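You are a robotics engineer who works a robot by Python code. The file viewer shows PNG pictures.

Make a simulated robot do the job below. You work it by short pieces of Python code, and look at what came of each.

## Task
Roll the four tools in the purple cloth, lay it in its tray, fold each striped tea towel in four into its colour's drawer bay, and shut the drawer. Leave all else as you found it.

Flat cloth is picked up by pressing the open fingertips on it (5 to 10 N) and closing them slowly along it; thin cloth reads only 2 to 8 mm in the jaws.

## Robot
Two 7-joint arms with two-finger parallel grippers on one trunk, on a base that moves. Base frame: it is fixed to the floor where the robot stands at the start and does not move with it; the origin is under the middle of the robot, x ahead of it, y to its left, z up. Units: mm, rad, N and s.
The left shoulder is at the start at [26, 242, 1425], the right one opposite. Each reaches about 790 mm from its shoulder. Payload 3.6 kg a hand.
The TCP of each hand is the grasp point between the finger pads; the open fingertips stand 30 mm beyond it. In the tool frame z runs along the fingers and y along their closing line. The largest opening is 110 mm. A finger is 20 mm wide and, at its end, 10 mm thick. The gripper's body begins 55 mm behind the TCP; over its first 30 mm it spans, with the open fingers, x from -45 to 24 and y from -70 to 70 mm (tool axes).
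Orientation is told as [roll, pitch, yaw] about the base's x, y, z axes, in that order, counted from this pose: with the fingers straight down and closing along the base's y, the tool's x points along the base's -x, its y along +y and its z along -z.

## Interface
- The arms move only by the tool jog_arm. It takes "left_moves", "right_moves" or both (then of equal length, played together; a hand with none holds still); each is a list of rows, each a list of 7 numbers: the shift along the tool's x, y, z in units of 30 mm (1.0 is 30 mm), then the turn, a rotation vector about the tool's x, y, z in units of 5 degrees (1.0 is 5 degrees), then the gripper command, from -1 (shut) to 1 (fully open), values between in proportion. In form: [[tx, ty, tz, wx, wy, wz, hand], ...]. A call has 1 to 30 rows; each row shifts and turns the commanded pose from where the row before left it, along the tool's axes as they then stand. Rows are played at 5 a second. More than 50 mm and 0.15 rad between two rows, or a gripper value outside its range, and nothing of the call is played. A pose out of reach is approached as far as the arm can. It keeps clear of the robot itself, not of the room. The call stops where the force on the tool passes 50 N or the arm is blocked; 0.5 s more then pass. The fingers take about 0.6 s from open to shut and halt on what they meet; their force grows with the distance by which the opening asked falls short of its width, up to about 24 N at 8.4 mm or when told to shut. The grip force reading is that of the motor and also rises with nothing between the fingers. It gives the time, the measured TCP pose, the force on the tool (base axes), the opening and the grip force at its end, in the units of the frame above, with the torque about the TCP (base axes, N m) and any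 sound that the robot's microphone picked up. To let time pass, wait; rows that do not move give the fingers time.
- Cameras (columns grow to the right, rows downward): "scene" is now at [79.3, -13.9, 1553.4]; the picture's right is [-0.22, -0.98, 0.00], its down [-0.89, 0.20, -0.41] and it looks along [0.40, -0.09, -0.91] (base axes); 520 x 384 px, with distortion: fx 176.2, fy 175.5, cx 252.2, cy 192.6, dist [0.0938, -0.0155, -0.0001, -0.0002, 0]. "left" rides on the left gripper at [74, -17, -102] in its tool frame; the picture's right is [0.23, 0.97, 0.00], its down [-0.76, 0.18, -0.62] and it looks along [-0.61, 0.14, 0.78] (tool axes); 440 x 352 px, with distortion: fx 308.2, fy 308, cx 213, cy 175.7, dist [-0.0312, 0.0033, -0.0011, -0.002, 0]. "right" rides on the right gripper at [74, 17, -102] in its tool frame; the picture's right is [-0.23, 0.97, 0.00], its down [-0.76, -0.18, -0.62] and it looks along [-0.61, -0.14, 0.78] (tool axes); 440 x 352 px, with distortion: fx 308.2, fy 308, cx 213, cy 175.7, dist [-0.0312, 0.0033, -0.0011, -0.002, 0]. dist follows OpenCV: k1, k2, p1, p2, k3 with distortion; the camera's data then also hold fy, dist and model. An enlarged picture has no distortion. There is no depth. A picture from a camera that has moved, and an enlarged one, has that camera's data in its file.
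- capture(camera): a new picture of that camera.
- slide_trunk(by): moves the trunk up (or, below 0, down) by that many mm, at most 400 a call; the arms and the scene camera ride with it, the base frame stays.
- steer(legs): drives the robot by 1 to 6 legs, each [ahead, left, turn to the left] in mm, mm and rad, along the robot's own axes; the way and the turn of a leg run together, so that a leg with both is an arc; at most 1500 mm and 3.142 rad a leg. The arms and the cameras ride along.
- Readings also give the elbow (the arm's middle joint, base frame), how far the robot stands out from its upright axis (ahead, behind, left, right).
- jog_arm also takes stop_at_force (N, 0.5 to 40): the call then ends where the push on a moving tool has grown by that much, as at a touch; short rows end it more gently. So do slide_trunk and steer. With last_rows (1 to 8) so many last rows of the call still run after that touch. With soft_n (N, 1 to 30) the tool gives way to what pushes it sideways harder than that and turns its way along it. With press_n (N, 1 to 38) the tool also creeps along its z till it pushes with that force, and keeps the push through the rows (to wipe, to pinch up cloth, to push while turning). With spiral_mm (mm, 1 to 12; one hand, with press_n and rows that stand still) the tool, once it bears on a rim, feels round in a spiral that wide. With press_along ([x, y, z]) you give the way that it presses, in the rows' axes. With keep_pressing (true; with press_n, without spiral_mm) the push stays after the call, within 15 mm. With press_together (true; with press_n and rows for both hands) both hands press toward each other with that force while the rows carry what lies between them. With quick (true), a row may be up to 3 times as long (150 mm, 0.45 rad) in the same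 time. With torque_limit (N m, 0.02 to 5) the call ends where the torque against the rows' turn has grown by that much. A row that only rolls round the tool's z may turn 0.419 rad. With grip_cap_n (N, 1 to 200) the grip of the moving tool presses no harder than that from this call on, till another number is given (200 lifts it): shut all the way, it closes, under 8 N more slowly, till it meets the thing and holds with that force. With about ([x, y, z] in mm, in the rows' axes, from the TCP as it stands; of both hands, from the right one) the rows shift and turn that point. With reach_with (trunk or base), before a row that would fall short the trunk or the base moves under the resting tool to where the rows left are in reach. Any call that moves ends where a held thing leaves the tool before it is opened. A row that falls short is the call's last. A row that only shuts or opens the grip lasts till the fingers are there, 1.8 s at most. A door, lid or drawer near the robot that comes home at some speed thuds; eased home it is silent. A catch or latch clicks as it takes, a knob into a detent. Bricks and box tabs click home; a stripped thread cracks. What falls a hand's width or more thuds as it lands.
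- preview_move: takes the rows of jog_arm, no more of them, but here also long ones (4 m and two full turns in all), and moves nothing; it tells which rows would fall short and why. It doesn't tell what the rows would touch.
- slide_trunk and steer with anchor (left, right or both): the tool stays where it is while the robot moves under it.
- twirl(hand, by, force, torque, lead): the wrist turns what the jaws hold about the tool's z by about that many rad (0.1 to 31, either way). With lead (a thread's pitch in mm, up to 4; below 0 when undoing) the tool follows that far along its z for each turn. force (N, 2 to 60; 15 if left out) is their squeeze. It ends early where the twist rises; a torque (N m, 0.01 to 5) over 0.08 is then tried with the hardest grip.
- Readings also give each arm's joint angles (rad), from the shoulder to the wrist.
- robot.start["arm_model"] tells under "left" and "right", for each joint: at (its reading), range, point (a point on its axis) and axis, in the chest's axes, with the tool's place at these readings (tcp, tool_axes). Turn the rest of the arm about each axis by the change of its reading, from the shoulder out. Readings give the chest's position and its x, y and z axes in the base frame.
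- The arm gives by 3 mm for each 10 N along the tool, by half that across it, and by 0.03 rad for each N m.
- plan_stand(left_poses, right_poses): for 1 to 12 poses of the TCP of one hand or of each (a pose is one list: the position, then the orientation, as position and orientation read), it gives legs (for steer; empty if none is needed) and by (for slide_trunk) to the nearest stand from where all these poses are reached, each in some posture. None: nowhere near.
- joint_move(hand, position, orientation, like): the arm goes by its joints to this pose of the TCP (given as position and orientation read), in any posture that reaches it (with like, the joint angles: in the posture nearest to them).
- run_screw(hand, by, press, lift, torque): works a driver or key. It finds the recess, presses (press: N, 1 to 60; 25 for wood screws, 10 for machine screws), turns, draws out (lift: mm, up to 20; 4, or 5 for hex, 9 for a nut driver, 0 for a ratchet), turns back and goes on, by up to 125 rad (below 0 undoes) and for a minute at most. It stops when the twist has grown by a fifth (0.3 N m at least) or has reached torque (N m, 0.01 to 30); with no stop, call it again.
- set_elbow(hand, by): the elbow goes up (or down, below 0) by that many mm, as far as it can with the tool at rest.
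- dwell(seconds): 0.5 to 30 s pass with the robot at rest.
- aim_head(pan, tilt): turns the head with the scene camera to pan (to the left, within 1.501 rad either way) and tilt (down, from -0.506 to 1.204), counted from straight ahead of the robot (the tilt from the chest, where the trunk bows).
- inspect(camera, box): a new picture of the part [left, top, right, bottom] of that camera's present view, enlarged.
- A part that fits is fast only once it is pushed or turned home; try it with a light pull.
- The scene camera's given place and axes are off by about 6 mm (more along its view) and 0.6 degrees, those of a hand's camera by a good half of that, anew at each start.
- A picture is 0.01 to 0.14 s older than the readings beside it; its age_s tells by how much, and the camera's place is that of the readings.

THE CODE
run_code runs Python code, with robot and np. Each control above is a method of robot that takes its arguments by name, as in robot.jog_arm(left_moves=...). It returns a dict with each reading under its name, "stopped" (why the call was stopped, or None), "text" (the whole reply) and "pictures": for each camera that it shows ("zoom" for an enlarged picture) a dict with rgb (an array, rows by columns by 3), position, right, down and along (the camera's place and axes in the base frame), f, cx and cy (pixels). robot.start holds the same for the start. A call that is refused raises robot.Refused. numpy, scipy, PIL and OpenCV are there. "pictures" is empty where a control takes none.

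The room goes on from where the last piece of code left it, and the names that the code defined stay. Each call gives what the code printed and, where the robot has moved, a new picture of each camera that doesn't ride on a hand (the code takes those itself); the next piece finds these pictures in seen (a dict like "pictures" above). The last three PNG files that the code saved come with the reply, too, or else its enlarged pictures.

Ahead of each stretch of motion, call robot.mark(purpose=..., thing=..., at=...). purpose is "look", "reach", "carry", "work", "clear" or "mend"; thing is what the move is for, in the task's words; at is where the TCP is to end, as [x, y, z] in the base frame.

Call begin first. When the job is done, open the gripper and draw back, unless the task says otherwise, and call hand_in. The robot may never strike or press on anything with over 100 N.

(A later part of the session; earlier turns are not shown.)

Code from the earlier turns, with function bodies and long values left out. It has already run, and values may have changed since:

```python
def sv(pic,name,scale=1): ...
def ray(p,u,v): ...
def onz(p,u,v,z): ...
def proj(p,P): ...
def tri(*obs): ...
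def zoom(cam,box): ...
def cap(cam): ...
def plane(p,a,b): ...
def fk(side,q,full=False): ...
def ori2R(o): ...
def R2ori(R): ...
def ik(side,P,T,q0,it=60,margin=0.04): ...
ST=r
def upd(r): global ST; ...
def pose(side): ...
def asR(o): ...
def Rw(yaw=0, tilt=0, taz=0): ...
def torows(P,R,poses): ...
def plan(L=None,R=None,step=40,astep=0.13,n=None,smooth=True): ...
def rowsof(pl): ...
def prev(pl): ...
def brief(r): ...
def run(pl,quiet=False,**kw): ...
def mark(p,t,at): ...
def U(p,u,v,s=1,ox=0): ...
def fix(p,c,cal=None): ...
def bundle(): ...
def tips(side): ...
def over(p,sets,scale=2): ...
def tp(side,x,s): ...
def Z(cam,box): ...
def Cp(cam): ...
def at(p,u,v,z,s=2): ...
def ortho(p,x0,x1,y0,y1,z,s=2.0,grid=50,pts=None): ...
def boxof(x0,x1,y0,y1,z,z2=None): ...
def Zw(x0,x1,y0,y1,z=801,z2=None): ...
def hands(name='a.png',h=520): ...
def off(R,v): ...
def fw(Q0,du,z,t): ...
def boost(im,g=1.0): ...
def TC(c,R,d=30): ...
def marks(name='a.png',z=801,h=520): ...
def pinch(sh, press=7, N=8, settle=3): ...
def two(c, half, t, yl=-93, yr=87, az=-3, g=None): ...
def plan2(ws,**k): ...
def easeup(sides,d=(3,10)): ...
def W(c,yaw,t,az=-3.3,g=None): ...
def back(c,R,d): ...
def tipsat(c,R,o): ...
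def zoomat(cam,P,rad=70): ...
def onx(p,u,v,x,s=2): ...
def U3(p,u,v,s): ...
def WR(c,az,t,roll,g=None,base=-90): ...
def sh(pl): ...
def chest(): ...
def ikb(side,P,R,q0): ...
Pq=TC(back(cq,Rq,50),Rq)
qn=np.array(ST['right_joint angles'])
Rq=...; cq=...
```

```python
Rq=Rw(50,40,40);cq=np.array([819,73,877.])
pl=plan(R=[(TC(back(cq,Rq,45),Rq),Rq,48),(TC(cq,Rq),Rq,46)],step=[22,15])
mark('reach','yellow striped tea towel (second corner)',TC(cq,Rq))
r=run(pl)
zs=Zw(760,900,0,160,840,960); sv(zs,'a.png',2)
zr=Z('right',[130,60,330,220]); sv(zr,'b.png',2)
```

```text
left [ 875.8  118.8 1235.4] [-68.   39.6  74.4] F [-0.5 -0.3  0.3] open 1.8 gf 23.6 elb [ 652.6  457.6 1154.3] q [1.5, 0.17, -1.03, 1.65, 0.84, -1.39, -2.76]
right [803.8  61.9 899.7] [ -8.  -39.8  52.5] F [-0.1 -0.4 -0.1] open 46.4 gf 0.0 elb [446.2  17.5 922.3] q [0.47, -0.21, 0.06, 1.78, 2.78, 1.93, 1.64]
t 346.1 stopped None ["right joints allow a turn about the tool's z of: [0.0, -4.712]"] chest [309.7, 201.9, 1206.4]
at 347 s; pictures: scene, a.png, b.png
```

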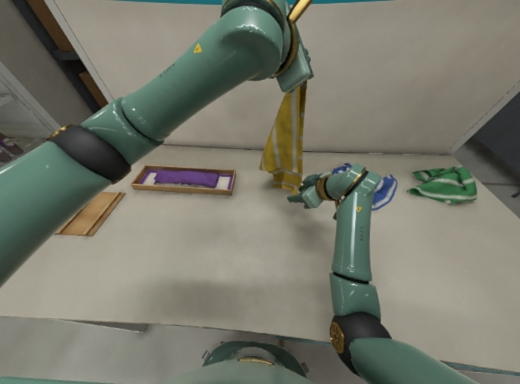

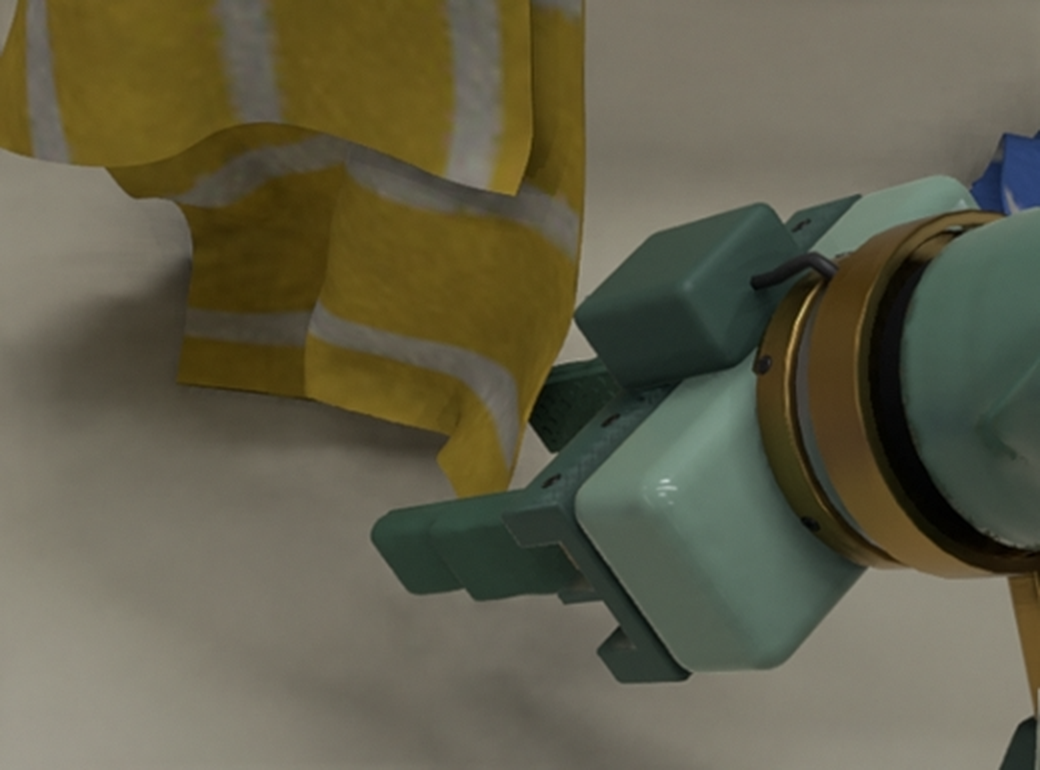

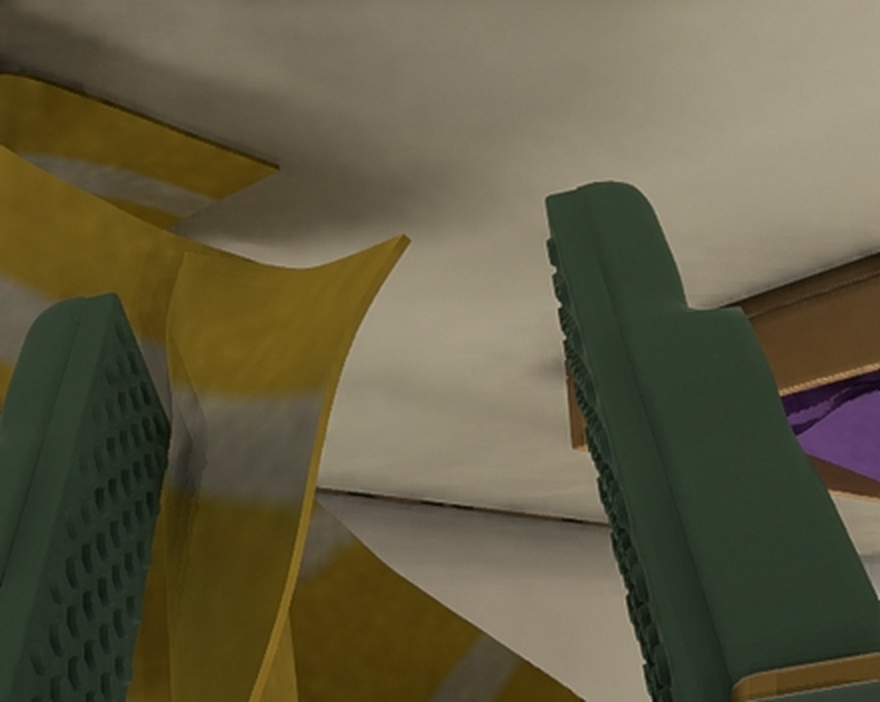

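```python
r=run(plan(R=[(TC(cq+Rq[:,2]*1+[0,0,-1],Rq),Rq,0)],n=[4],smooth=False))
pl=plan(L=[WR((850,230,1190),-18,66,146,0),WR((775,375,1115),-3,55,155,0)],R=[W((815,45,980),68,45,20,0),W((757,28,1115),87,55,-3,0)],step=28)
print(sh(pl))
```

```text
left [ 875.9  119.  1235.4] [-68.   39.6  74.4] F [ 0.7  0.1 -0.5] open 1.8 gf 24.1 elb [ 652.6  457.6 1154.3] q [1.5, 0.17, -1.03, 1.65, 0.84, -1.39, -2.76]
right [806.1  59.8 897. ] [ -8.5 -39.3  53.2] F [-0.1  0.4 -0.6] open 2.2 gf 3.7 elb [450.3  15.8 923.5] q [0.47, -0.21, 0.06, 1.77, 2.78, 1.93, 1.62]
t 347.6 stopped None ["right joints allow a turn about the tool's z of: [0.0, -4.712]"] chest [309.7, 202.0, 1206.4]
(12, 'every row is in reach')
at 348 s; pictures: scene
```

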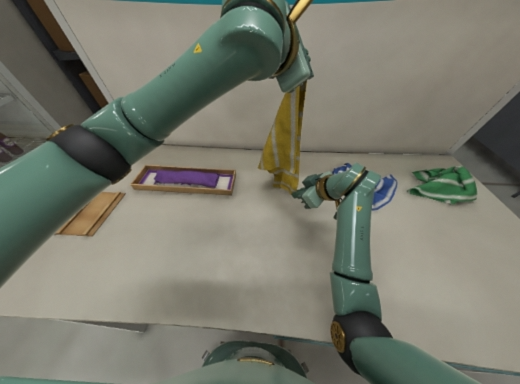

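```python
mark('work','yellow striped tea towel (spread by two corners)',pl['right'][-1][0])
r=run(pl,grip_cap_n=200)
zs=Zw(700,800,-30,430,801,1120); sv(zs,'a.png',2)
l,rr=hands('b.png',704)
```

```text
left [ 749.   377.8 1131.2] [-51.9  20.6 102.4] F [-0.3 -0.5 -0.7] open 1.8 gf 23.9 elb [ 558.7  654.1 1136.5] q [1.33, 0.87, -1.01, 2.44, 1.4, -2.14, -2.29]
right [ 734.4   31.4 1136.4] [-54.5   0.5  86.6] F [ 0.1  0.3 -0.1] open 2.2 gf 4.1 elb [ 554.8 -166.  1043.2] q [1.05, 0.44, -0.7, 2.39, 2.21, 2.83, 1.23]
t 350.9 stopped None ["left joints allow a turn about the tool's z of: [0.698, -5.585]", "right joints allow a turn about the tool's z of: [1.745, -4.887]"] chest [310.0, 201.5, 1206.0]
at 352 s; pictures: scene, a.png, b.png
```

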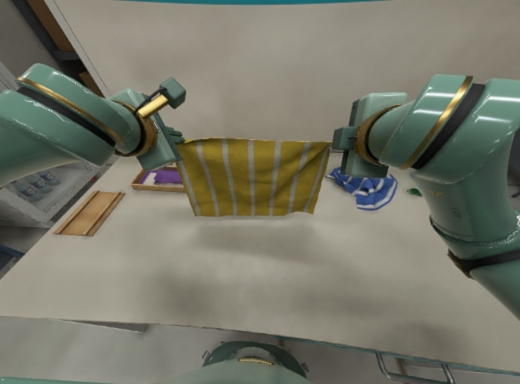

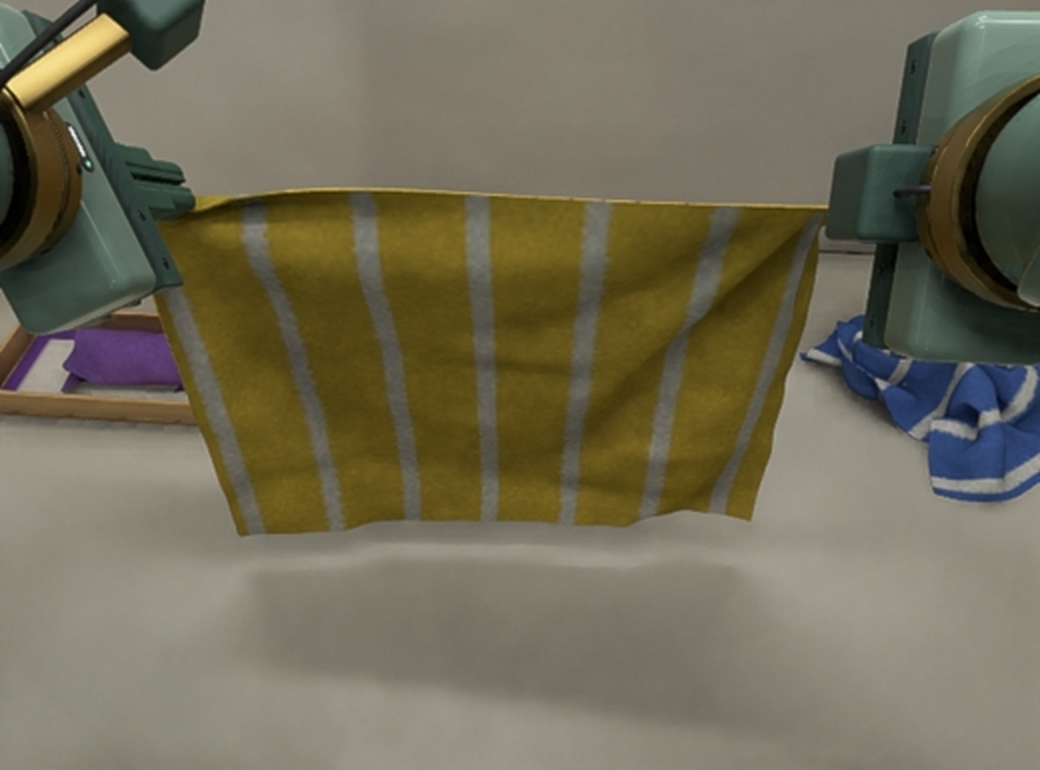

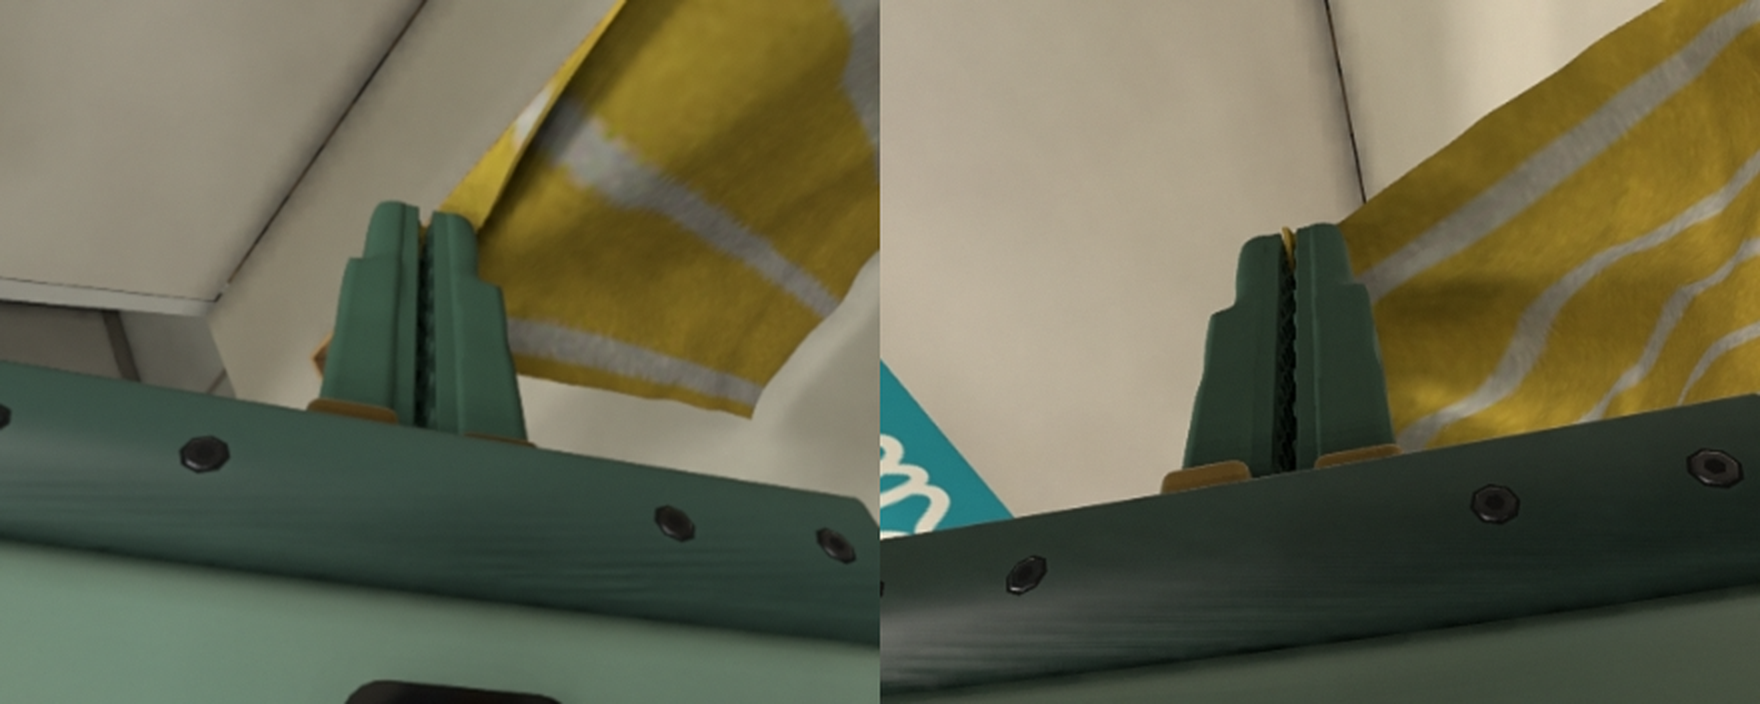

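```python
def tipc(s):
    P,R=pose(s);return P+R[:,2]*30
print(tipc('left'),tipc('right'),np.linalg.norm(tipc('left')-tipc('right')))
print(onx(zs,240,536,775),onx(zs,752,520,756),onx(zs,488,520,766),onx(zs,478,192,766))
print(tri(U(zs,240,536,2),U(l,752,418,2)))
print(ST['stands out'] if 'stands out' in ST else '')
```

```text
[ 773.5  376.5 1113.9] [ 758.8   29.8 1119. ] 347.0618752623721
[775.  424.1 781. ] [756.   14.9 850.7] [766.  213.3 827.4] [ 766.   217.  1119.8]
(array([721.7, 391. , 864.8]), [0.7, 0.7])
[511.0, 303.0, 538.0, 430.0]
at 352 s; pictures: none, as the robot has not moved
```

```python
def pairY(x,z,t,yc=202,half=175,roll=160,g=0,az=-3):
    v=np.array([-np.sin(np.radians(az)),np.cos(np.radians(az)),0]);c=np.array([x,yc,z],float)
    return WR(c+v*half,az,t,roll,g),W(c-v*half,az+90,t,az,g)
pl=plan2([pairY(764,1062,50,roll=158),pairY(712,1005,36,roll=163)],step=20)
n_,tx=sh(pl);print(n_,tx)
if 'every' in tx:
    mark('work','yellow striped tea towel (lay out flat)',pl['right'][-1][0]-[100,0,0])
    r=run(pl,quiet=True)
    r=upd(robot.steer(legs=[[-100,0,0]]));brief(r);print(r['robot x, y, heading'])
    zs=Zw(540,760,-30,430,801,1010); sv(zs,'a.png',2)
    l,rr=hands('b.png',704)
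```

```text
7 every row is in reach
left [ 600.3  383.1 1029.1] [-35.2   9.9 101. ] F [-0.4 -0.4 -0.3] open 1.8 gf 23.9 elb [ 444.9  666.6 1115. ] q [1.22, 0.9, -1.14, 2.46, 1.51, -2.12, -2.34]
right [ 584.7   33.3 1028.3] [-36.4   0.1  87.4] F [-0.6  0.9  0.5] open 2.3 gf 4.3 elb [ 411.  -185.4 1004.1] q [0.84, 0.52, -0.75, 2.42, 2.35, 2.84, 1.33]
t 357.2 stopped None [] chest [207.7, 206.9, 1205.9]
[165.1, 210.7, -0.041]
at 358 s; pictures: scene, a.png, b.png
```

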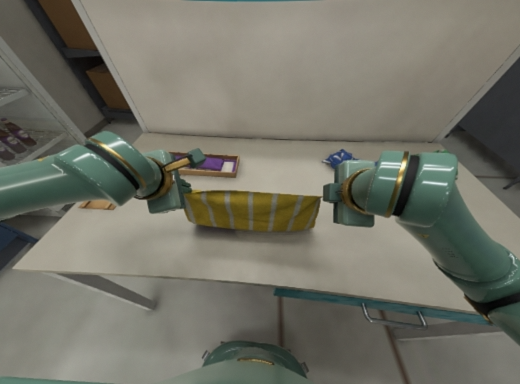

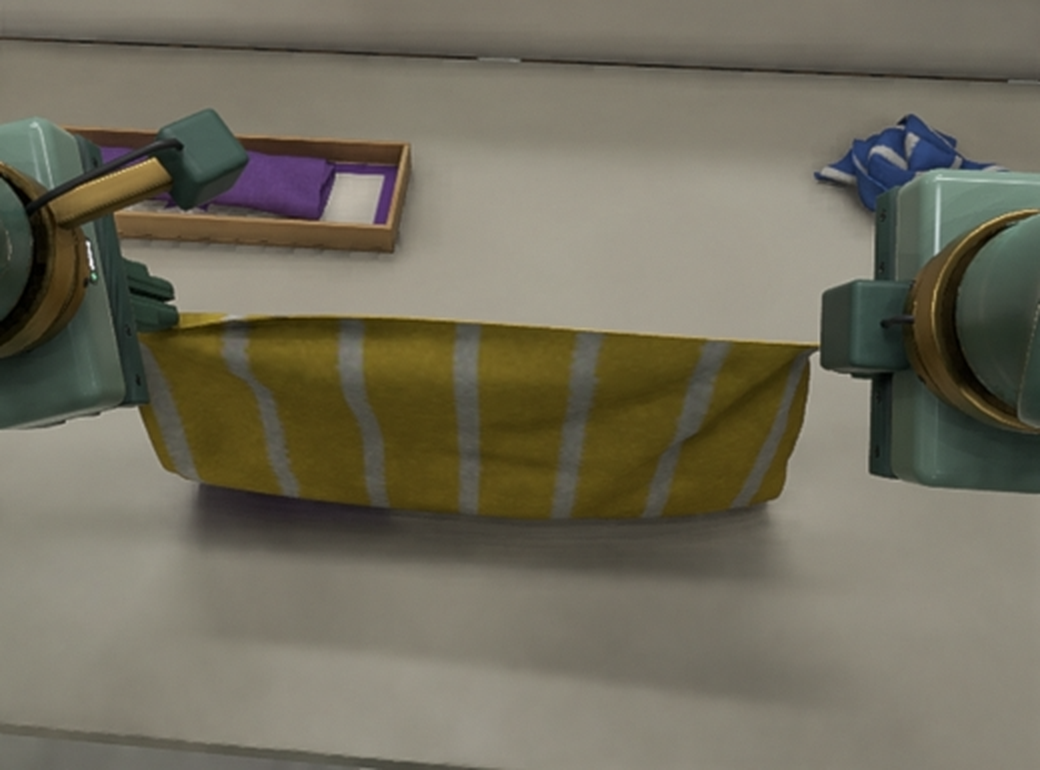

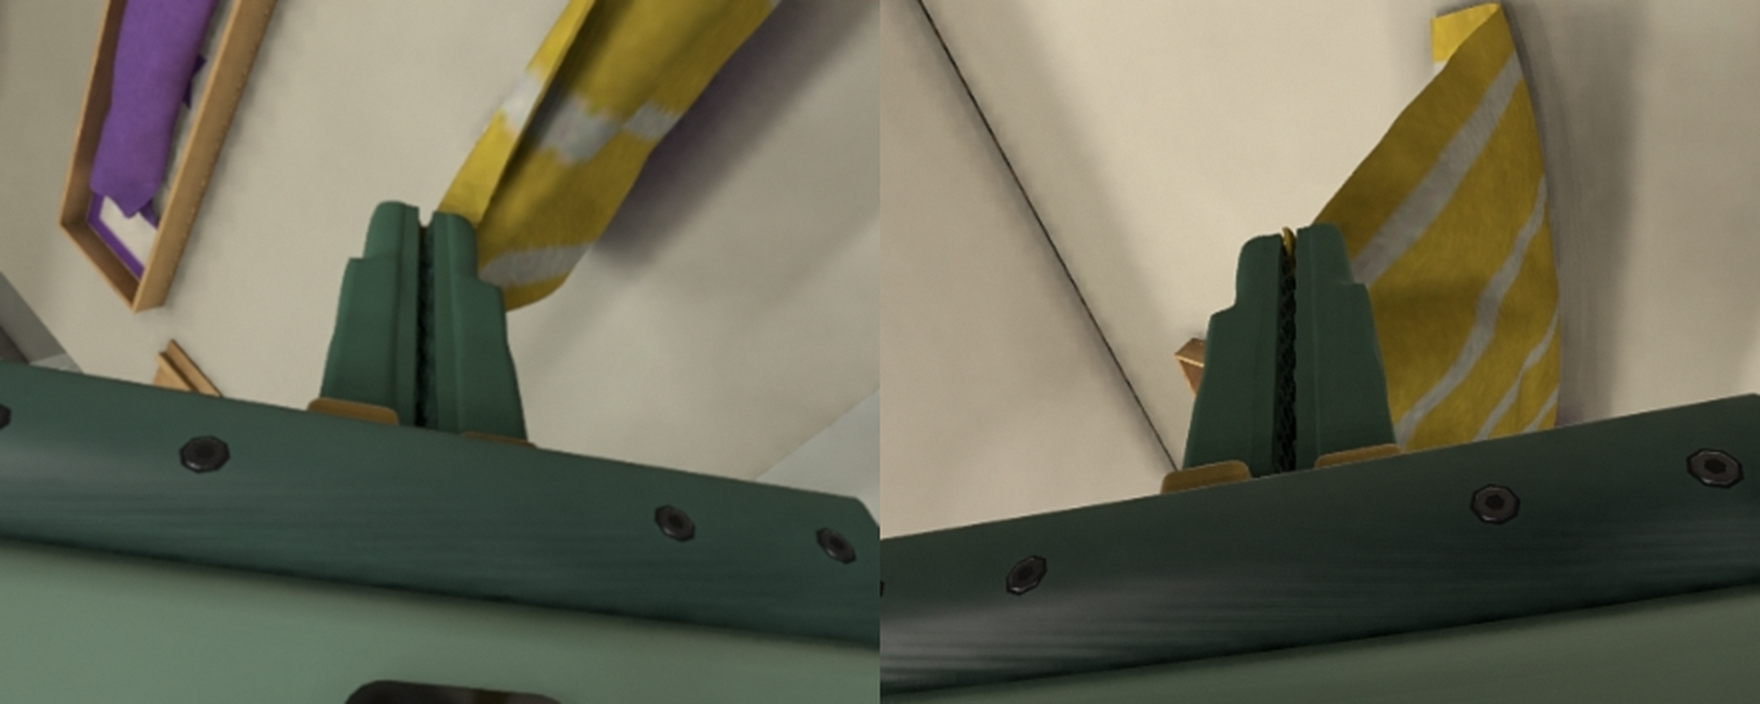

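```python
print(at(rr,552,15,801),tipc('left'),tipc('right'))
pl=plan2([pairY(545,945,18,yc=208,roll=166),pairY(495,905,6,yc=211,roll=168)],step=20)
n_,tx=sh(pl);print(n_,tx)
if 'every' in tx:
    r=run(pl)
    zs=Zw(470,720,-10,430,801,900); sv(zs,'a.png',2)
    l,rr=hands('b.png',704)
```

```text
[668.   23.2 801. ] [ 618.1  382.3 1005. ] [ 602.5   32.5 1004.1]
7 every row is in reach
left [501.3 385.  936.4] [-5.7  1.1 99. ] F [ 0.2  0.  -0.5] open 1.8 gf 23.8 elb [ 432.1  670.  1094.7] q [1.13, 0.92, -1.29, 2.44, 1.82, -2.09, -2.36]
right [484.4  35.4 934.8] [-6.  -0.2 86.9] F [-1.  -0.6  0.7] open 2.3 gf 4.5 elb [ 377.5 -208.7  992. ] q [0.73, 0.62, -0.87, 2.42, 2.74, 2.88, 1.58]
t 360.5 stopped None ["left joints allow a turn about the tool's z of: [0.698, -5.411]", "right joints allow a turn about the tool's z of: [1.396, -4.712]"] chest [209.8, 206.0, 1207.1]
at 361 s; pictures: scene, a.png, b.png
```

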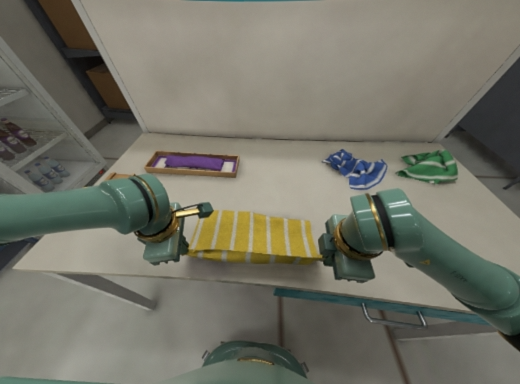

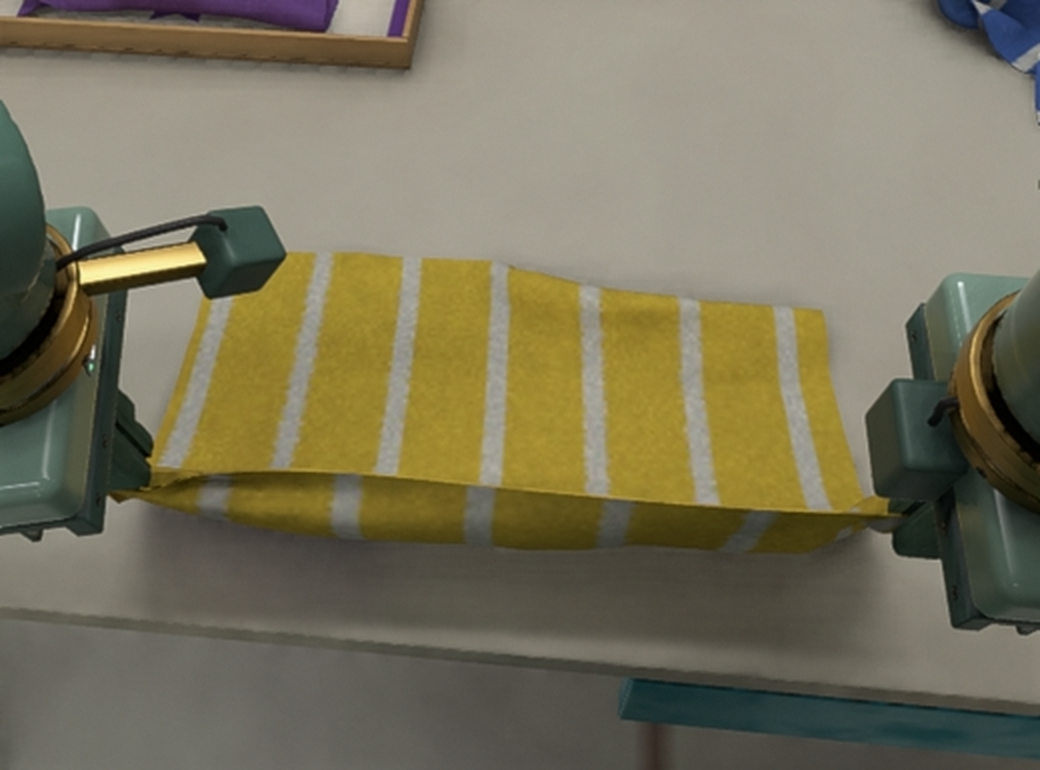

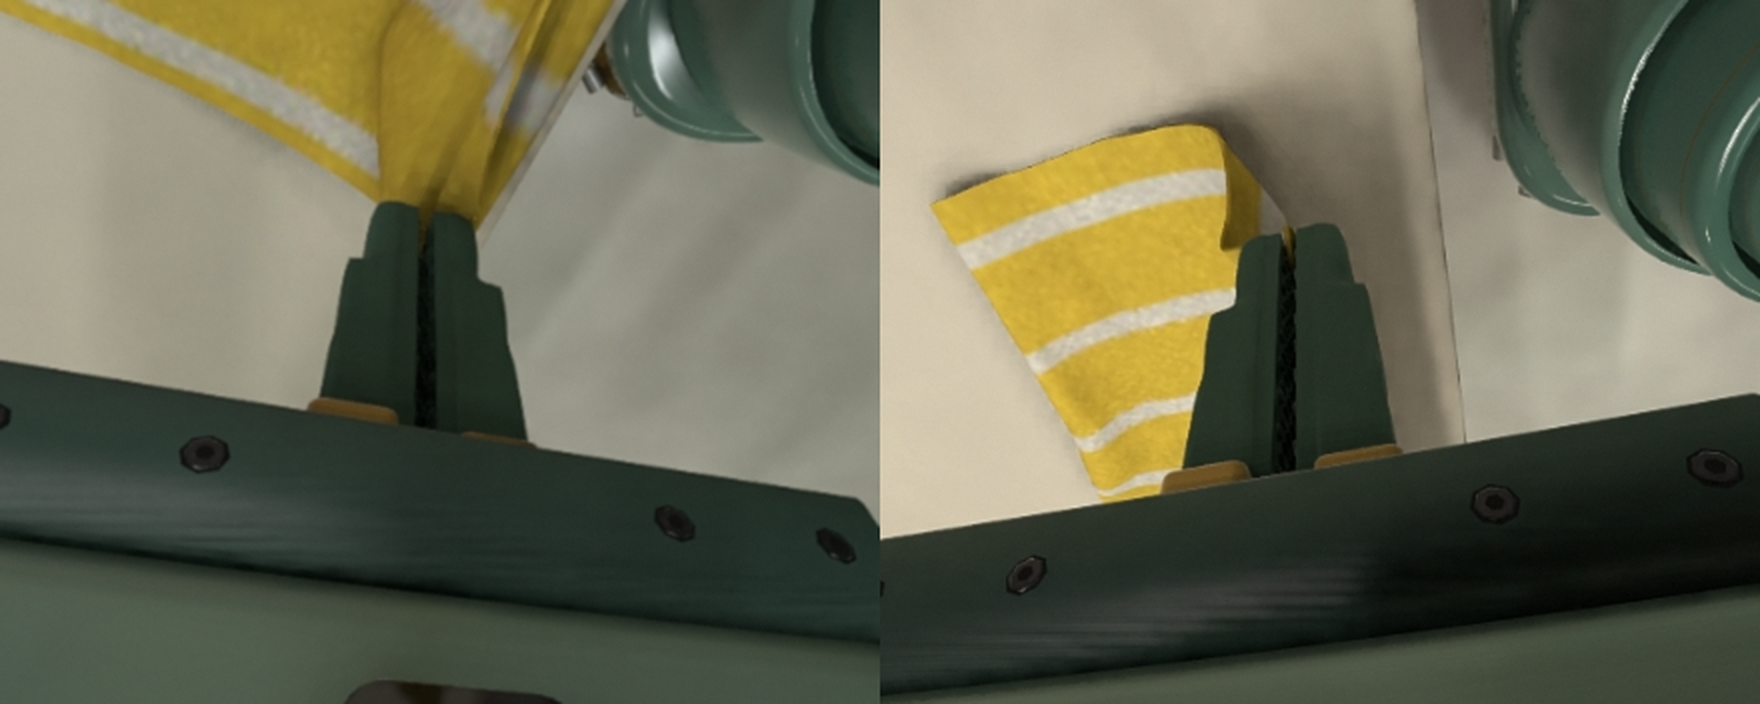

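```python
print('right far',at(zs,822,311,802),at(rr,931-880,205,802),tri(U(zs,822,311,2),U(rr,931,205,2,880)))
for u,v in [(323,252),(412,256),(500,262),(590,286),(688,298),(783,306),(205,300),(160,445),(860,490)]: print((u,v),at(zs,u,v,802))
print(tipc('left'),tipc('right'))
ortho(zs,460,720,-10,430,802,2.2).save('a.png')
```

```text
right far [661.3  22.  802. ] [662.6  27.2 802. ] (array([655.9,  24.9, 809.7]), [0.4, 0.4])
(323, 252) [696.3 341.2 802. ]
(412, 256) [695.  282.4 802. ]
(500, 262) [692.  224.6 802. ]
(590, 286) [675.3 166.4 802. ]
(688, 298) [668.2 104.8 802. ]
(783, 306) [664.2  45.8 802. ]
(205, 300) [657.1 410.3 802. ]
(160, 445) [560.1 413.5 802. ]
(860, 490) [546.8  21.  802. ]
[504.3 384.9 906.6] [487.5  35.3 905. ]
at 361 s; pictures: a.png
```

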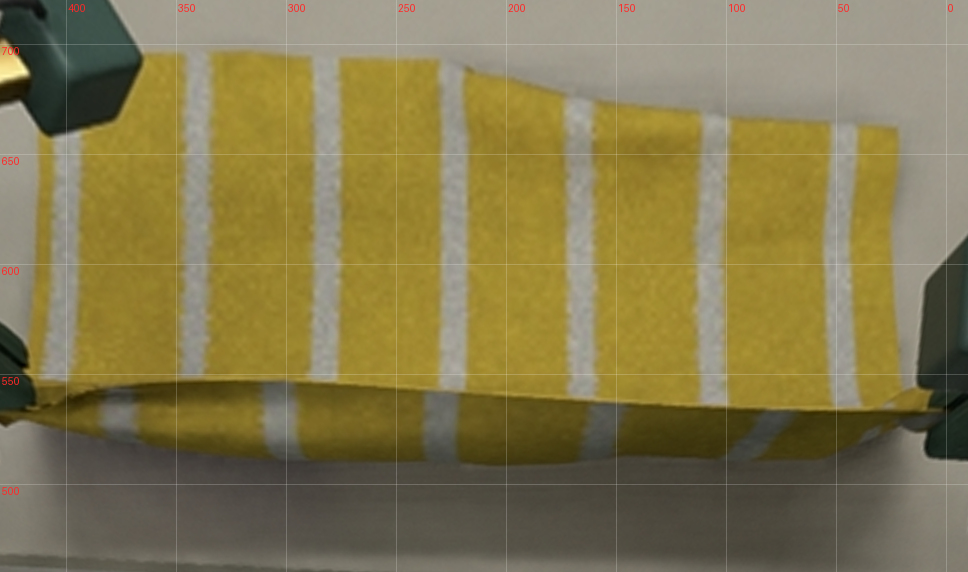

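```python
zr=Z('right',[10,50,150,162]); sv(zr,'a.png',2)
z2_=Zw(620,720,0,260,801,815); sv(z2_,'b.png',2)
```

```text
at 361 s; pictures: a.png, b.png
```

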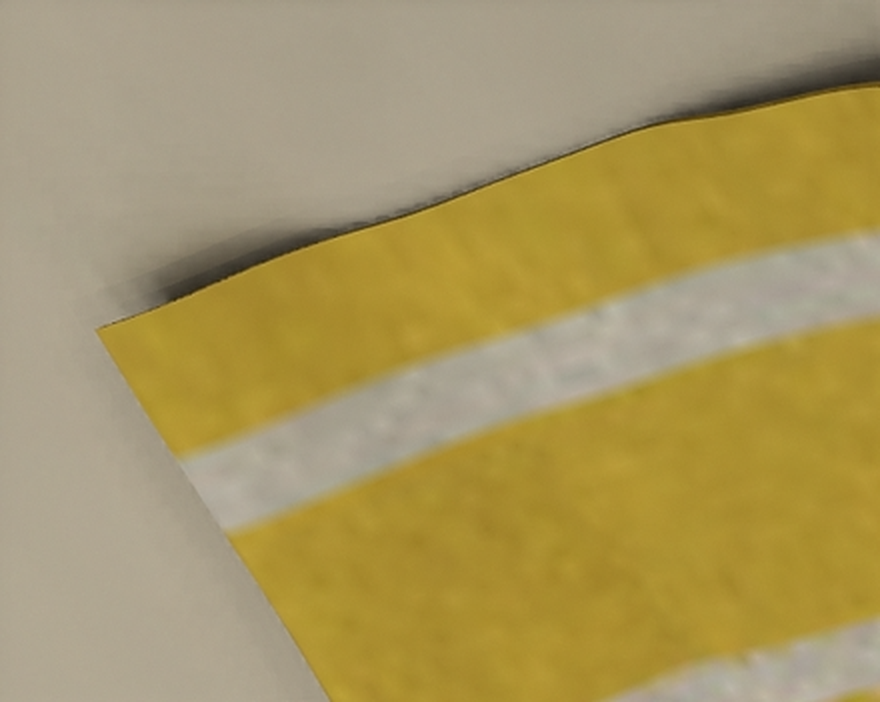

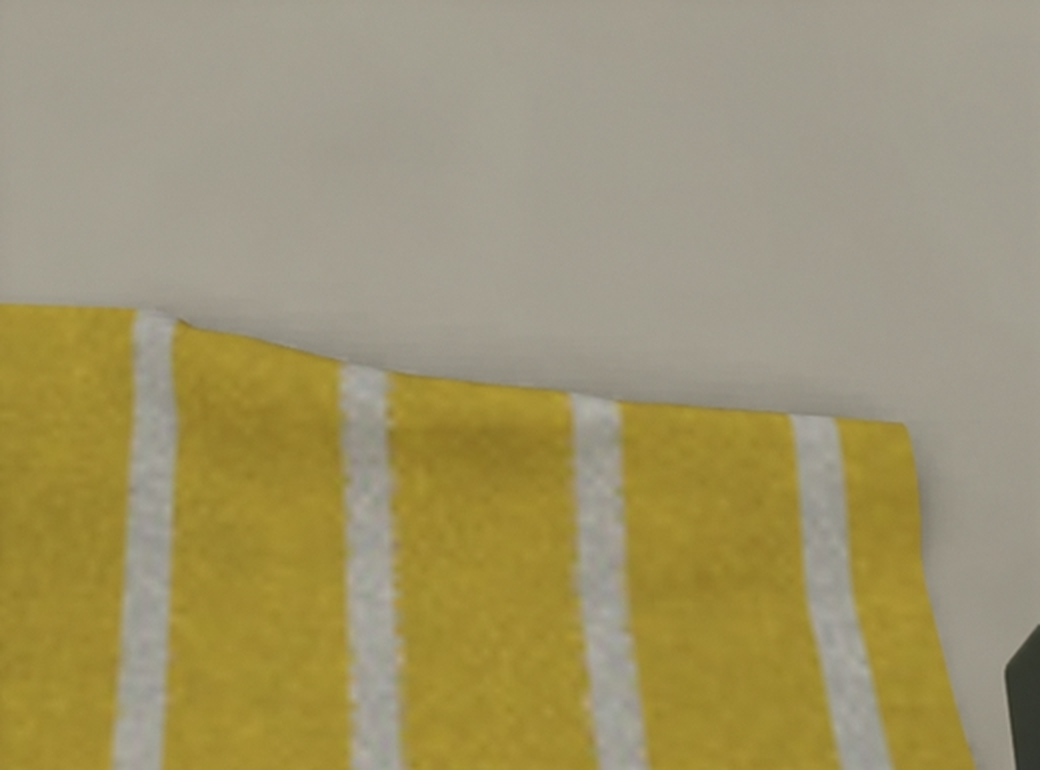

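```python
ws=[pairY(590,1010,28,yc=206,roll=165),pairY(690,1100,48,yc=201,roll=160),pairY(765,1108,52,yc=197,roll=160),pairY(690,1052,42,yc=201,roll=162),pairY(600,988,28,yc=206,roll=165),pairY(520,924,12,yc=210,roll=167),pairY(492,902,5,yc=211,roll=168)]
pl=plan2(ws,step=26)
n_,tx=sh(pl);print(n_,tx)
if 'every' in tx:
    mark('mend','yellow striped tea towel (free the tucked hem)',pl['right'][-1][0])
    r=run(pl)
    zs=Zw(470,720,-10,430,801,900); ortho(zs,460,720,-10,430,802,2.2).save('a.png')
    l,rr=hands('b.png',704)
```

```text
28 every row is in reach
left [500.3 385.4 929.1] [-5.1  1.1 98.9] F [-0.2 -0.7  0.2] open 1.8 gf 24.0 elb [ 429.9  669.7 1092.4] q [1.1, 0.92, -1.28, 2.43, 1.81, -2.09, -2.38]
right [478.8  36.6 930.5] [-5.   0.1 87. ] F [-0.5  0.4  0.6] open 2.2 gf 4.2 elb [ 373.6 -209.2  992.6] q [0.72, 0.62, -0.88, 2.42, 2.74, 2.88, 1.58]
t 366.7 stopped None ["left joints allow a turn about the tool's z of: [0.698, -5.411]", "right joints allow a turn about the tool's z of: [1.396, -4.712]"] chest [209.7, 205.9, 1207.2]
at 367 s; pictures: scene, a.png, b.png
```

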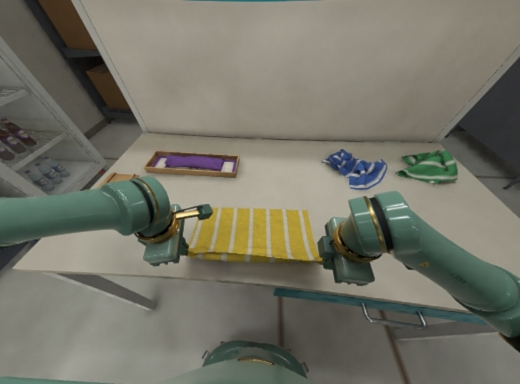

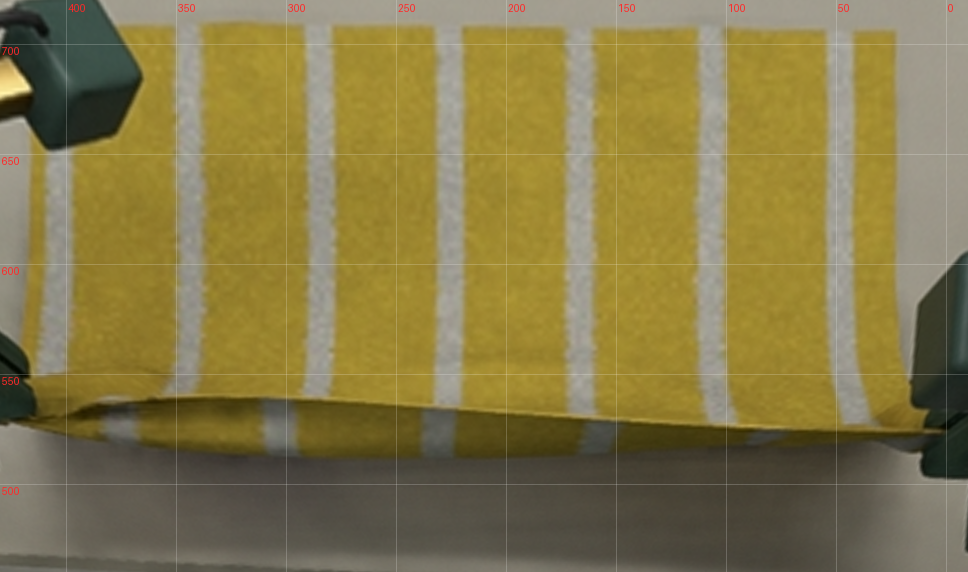

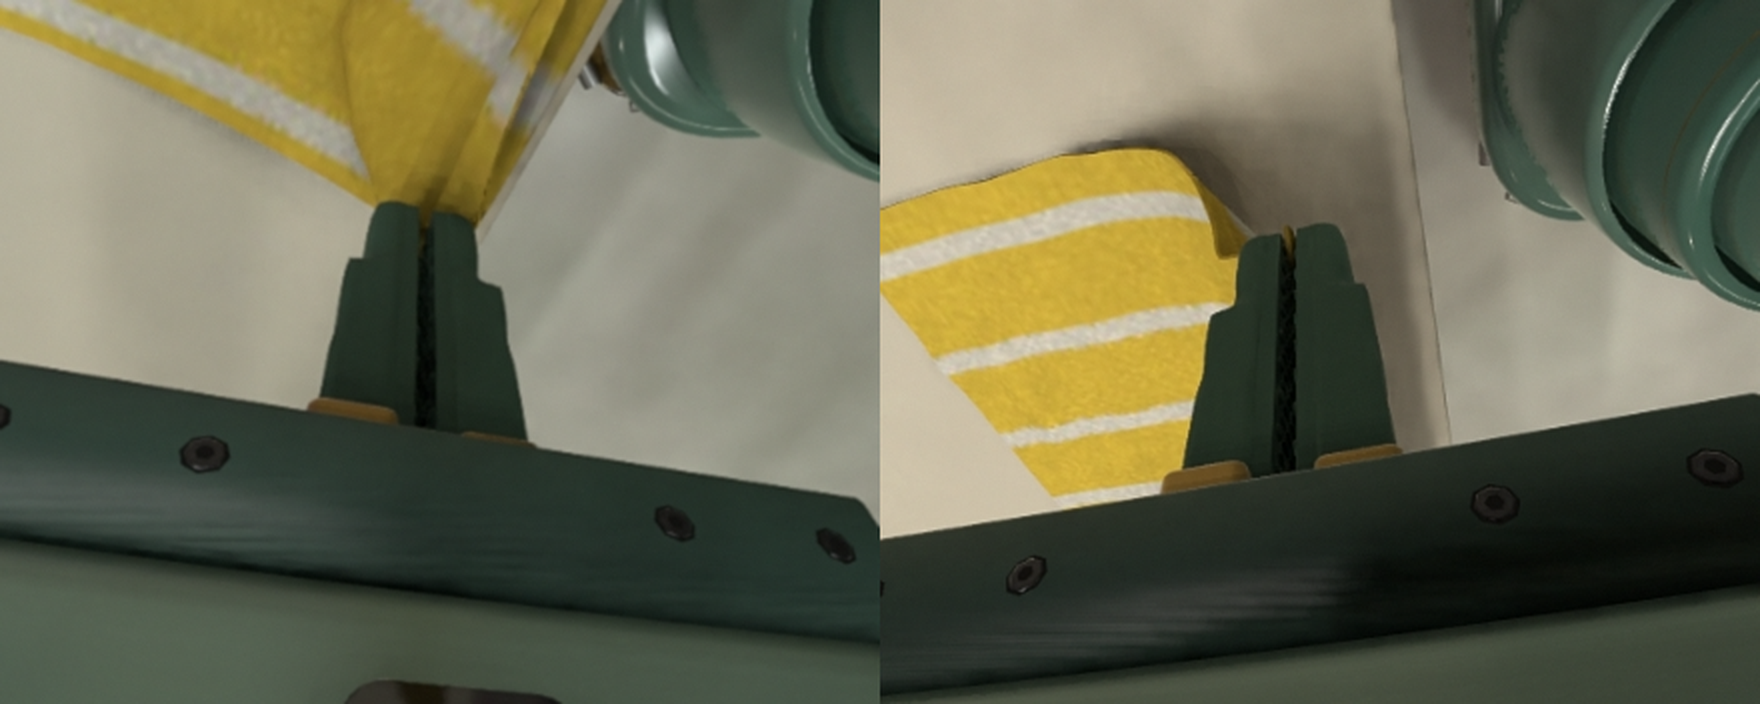

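```python
def pairY2(x,z,t=0,yl=385,yr=35,roll=172,g=0,dxr=-3):
    return WR((x,yl,z),-1,t,roll,g),W((x+dxr,yr,z),89,t,-1,g)
ws=[pairY2(560,905,3,roll=169,dxr=-12),pairY2(630,872,0,dxr=-6),pairY2(672,832),pairY2(684,816)]
pl=plan2(ws,step=20)
n_,tx=sh(pl);print(n_,tx)
if 'every' in tx:
    mark('work','yellow striped tea towel (first fold)',pl['right'][-1][0])
    r=run(pl)
    zs=Zw(520,740,-10,430,801,840); ortho(zs,520,740,-10,430,804,2.4).save('a.png')
    l,rr=hands('b.png',704)
```

```text
14 left hand would fall short: row 14 (row 14: joint 7 at its end; short by 15.0 mm and 0.0 rad; other posture ok)
at 367 s; pictures: scene
```

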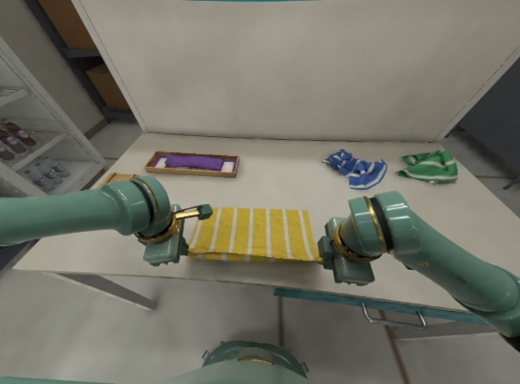

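```python
for rl in (165,160,155,150):
    ws=[pairY2(560,905,3,roll=167,dxr=-12),pairY2(630,872,0,dxr=-6,roll=rl+2),pairY2(672,832,roll=rl),pairY2(684,816,roll=rl)]
    n_,tx=sh(plan2(ws+[pairY2(725,812,roll=rl),pairY2(730,860,roll=rl)],step=20));print(rl,n_,tx)
    if 'every' in tx: break
pl=plan2(ws,step=20)
if 'every' in tx:
    mark('work','yellow striped tea towel (first fold)',pl['right'][-1][0])
    r=run(pl)
    zs=Zw(520,740,-10,430,801,840); ortho(zs,520,740,-10,430,804,2.4).save('a.png')
    l,rr=hands('b.png',704)
```

```text
165 20 left hand would fall short: row 15, 16, 17 (row 15: joint 7 at its end; short by 4.0 mm and 0.0 rad; other posture ok)
160 20 left hand would fall short: row 17 (row 17: joint 7 at its end; short by 6.0 mm and 0.0 rad; other posture ok)
155 20 every row is in reach
left [683.1 383.2 846.7] [ -0.1   0.2 114.1] F [ 0.6 -0.2  0.4] open 1.8 gf 24.6 elb [ 476.1  584.1 1053.7] q [1.08, 0.58, -1.17, 1.51, 1.67, -1.9, -2.82]
right [680.8  35.9 847.5] [ 0.   0.1 89. ] F [-0.2 -0.5 -0.4] open 2.2 gf 4.4 elb [419.2 -69.1 967. ] q [0.76, 0.12, -0.47, 1.4, 2.56, 2.47, 1.04]
t 370.0 stopped None ["left joints allow a turn about the tool's z of: [0.175, -5.76]", "right joints allow a turn about the tool's z of: [2.443, -4.189]"] chest [211.2, 206.3, 1206.2]
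at 370 s; pictures: scene, a.png, b.png
```

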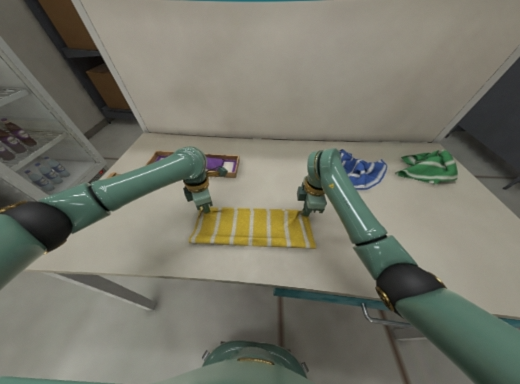

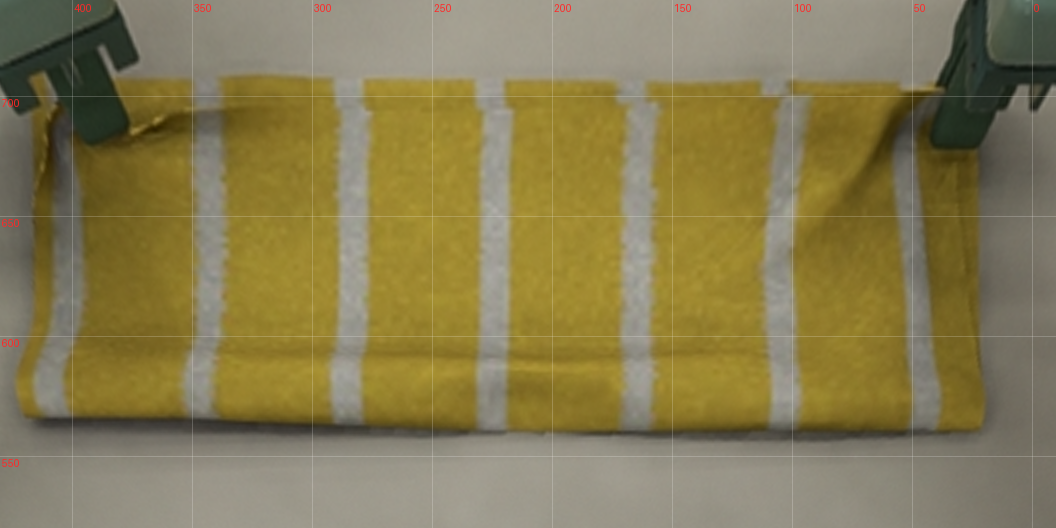

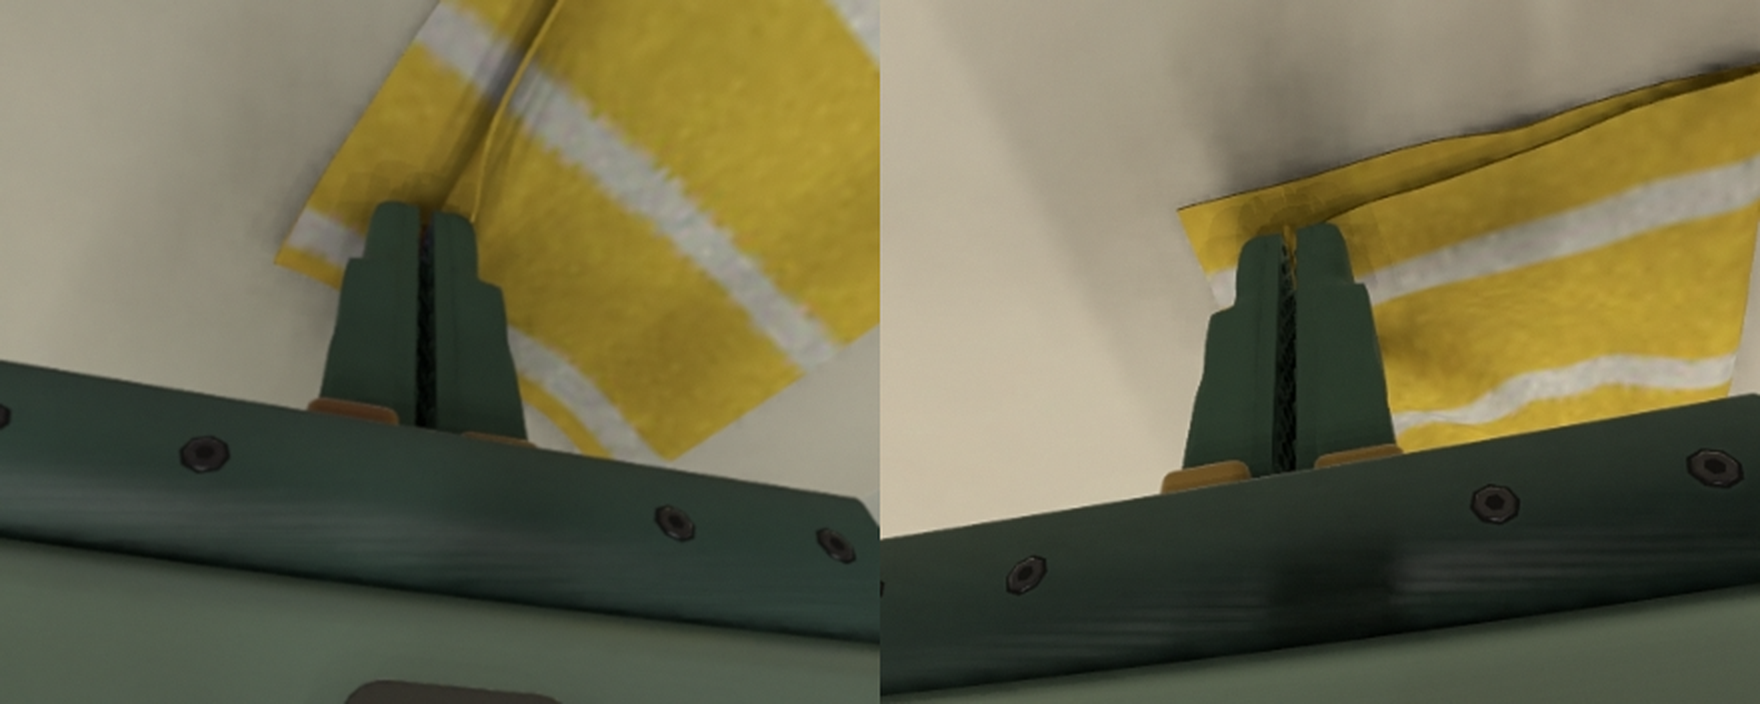

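```python
def pr(x,z,g,yl=385,yr=35): return pairY2(x,z,0,yl=yl,yr=yr,roll=155,g=g)
ws=[pr(691,812,0,386),pr(695,811,6,388),pr(706,811,9,393,34),pr(722,812,10,401,32),pr(728,835,12,405,31)]
pl=plan2(ws,step=[8,4,6,8,24],smooth=False)
n_,tx=sh(pl);print(n_,tx)
# then on: left out of the way, right over the right end
Rp=Rw(180,5,90)
tailL=[WR((715,470,890),-1,8,120,25),WR((680,560,930),-3,15,70,36)]
tailR=[W((700,28,860),120,2,90,25),(TC((637,33,845),Rp),Rp,34)]
pl=plan(L=[w[0] for w in ws]+tailL,R=[w[1] for w in ws]+tailR,step=[8,4,6,8,24,35,35],astep=0.145,smooth=False)
n_,tx=sh(pl);print(n_,tx)
```

```text
12 every row is in reach
25 every row is in reach
at 370 s; pictures: scene
```

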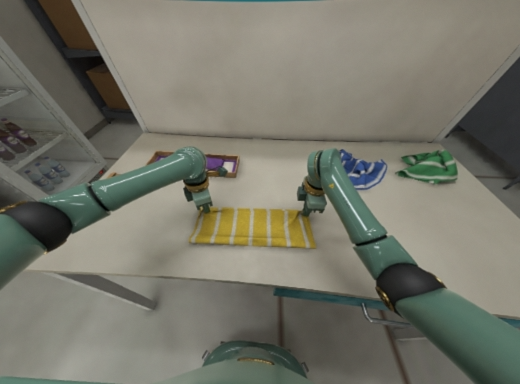

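```python
pl=plan2(ws,step=[8,4,6,8,24],smooth=False)
mark('clear','yellow striped tea towel (first fold)',pl['right'][-1][0])
r=run(pl)
zs=Zw(520,740,-10,430,801,840); ortho(zs,520,740,-10,430,804,2.4).save('a.png')
l,rr=hands('b.png',704)
```

```text
left [729.3 408.3 865.3] [  0.5  -0.1 114.1] F [ 0.   0.1 -1. ] open 12.3 gf 0.0 elb [ 491.8  574.3 1067.8] q [1.16, 0.54, -1.12, 1.3, 1.72, -1.92, -2.98]
right [726.2  31.5 864.6] [-0.2  0.1 89.2] F [ 0.2  0.3 -0.1] open 11.2 gf 0.0 elb [447.2 -36.9 990.2] q [0.87, -0.0, -0.32, 1.18, 2.45, 2.41, 0.93]
t 372.8 stopped None ["left joints allow a turn about the tool's z of: [0.0, -5.934]", "right joints allow a turn about the tool's z of: [2.269, -4.189]"] chest [211.4, 206.3, 1205.7]
at 373 s; pictures: scene, a.png, b.png
```

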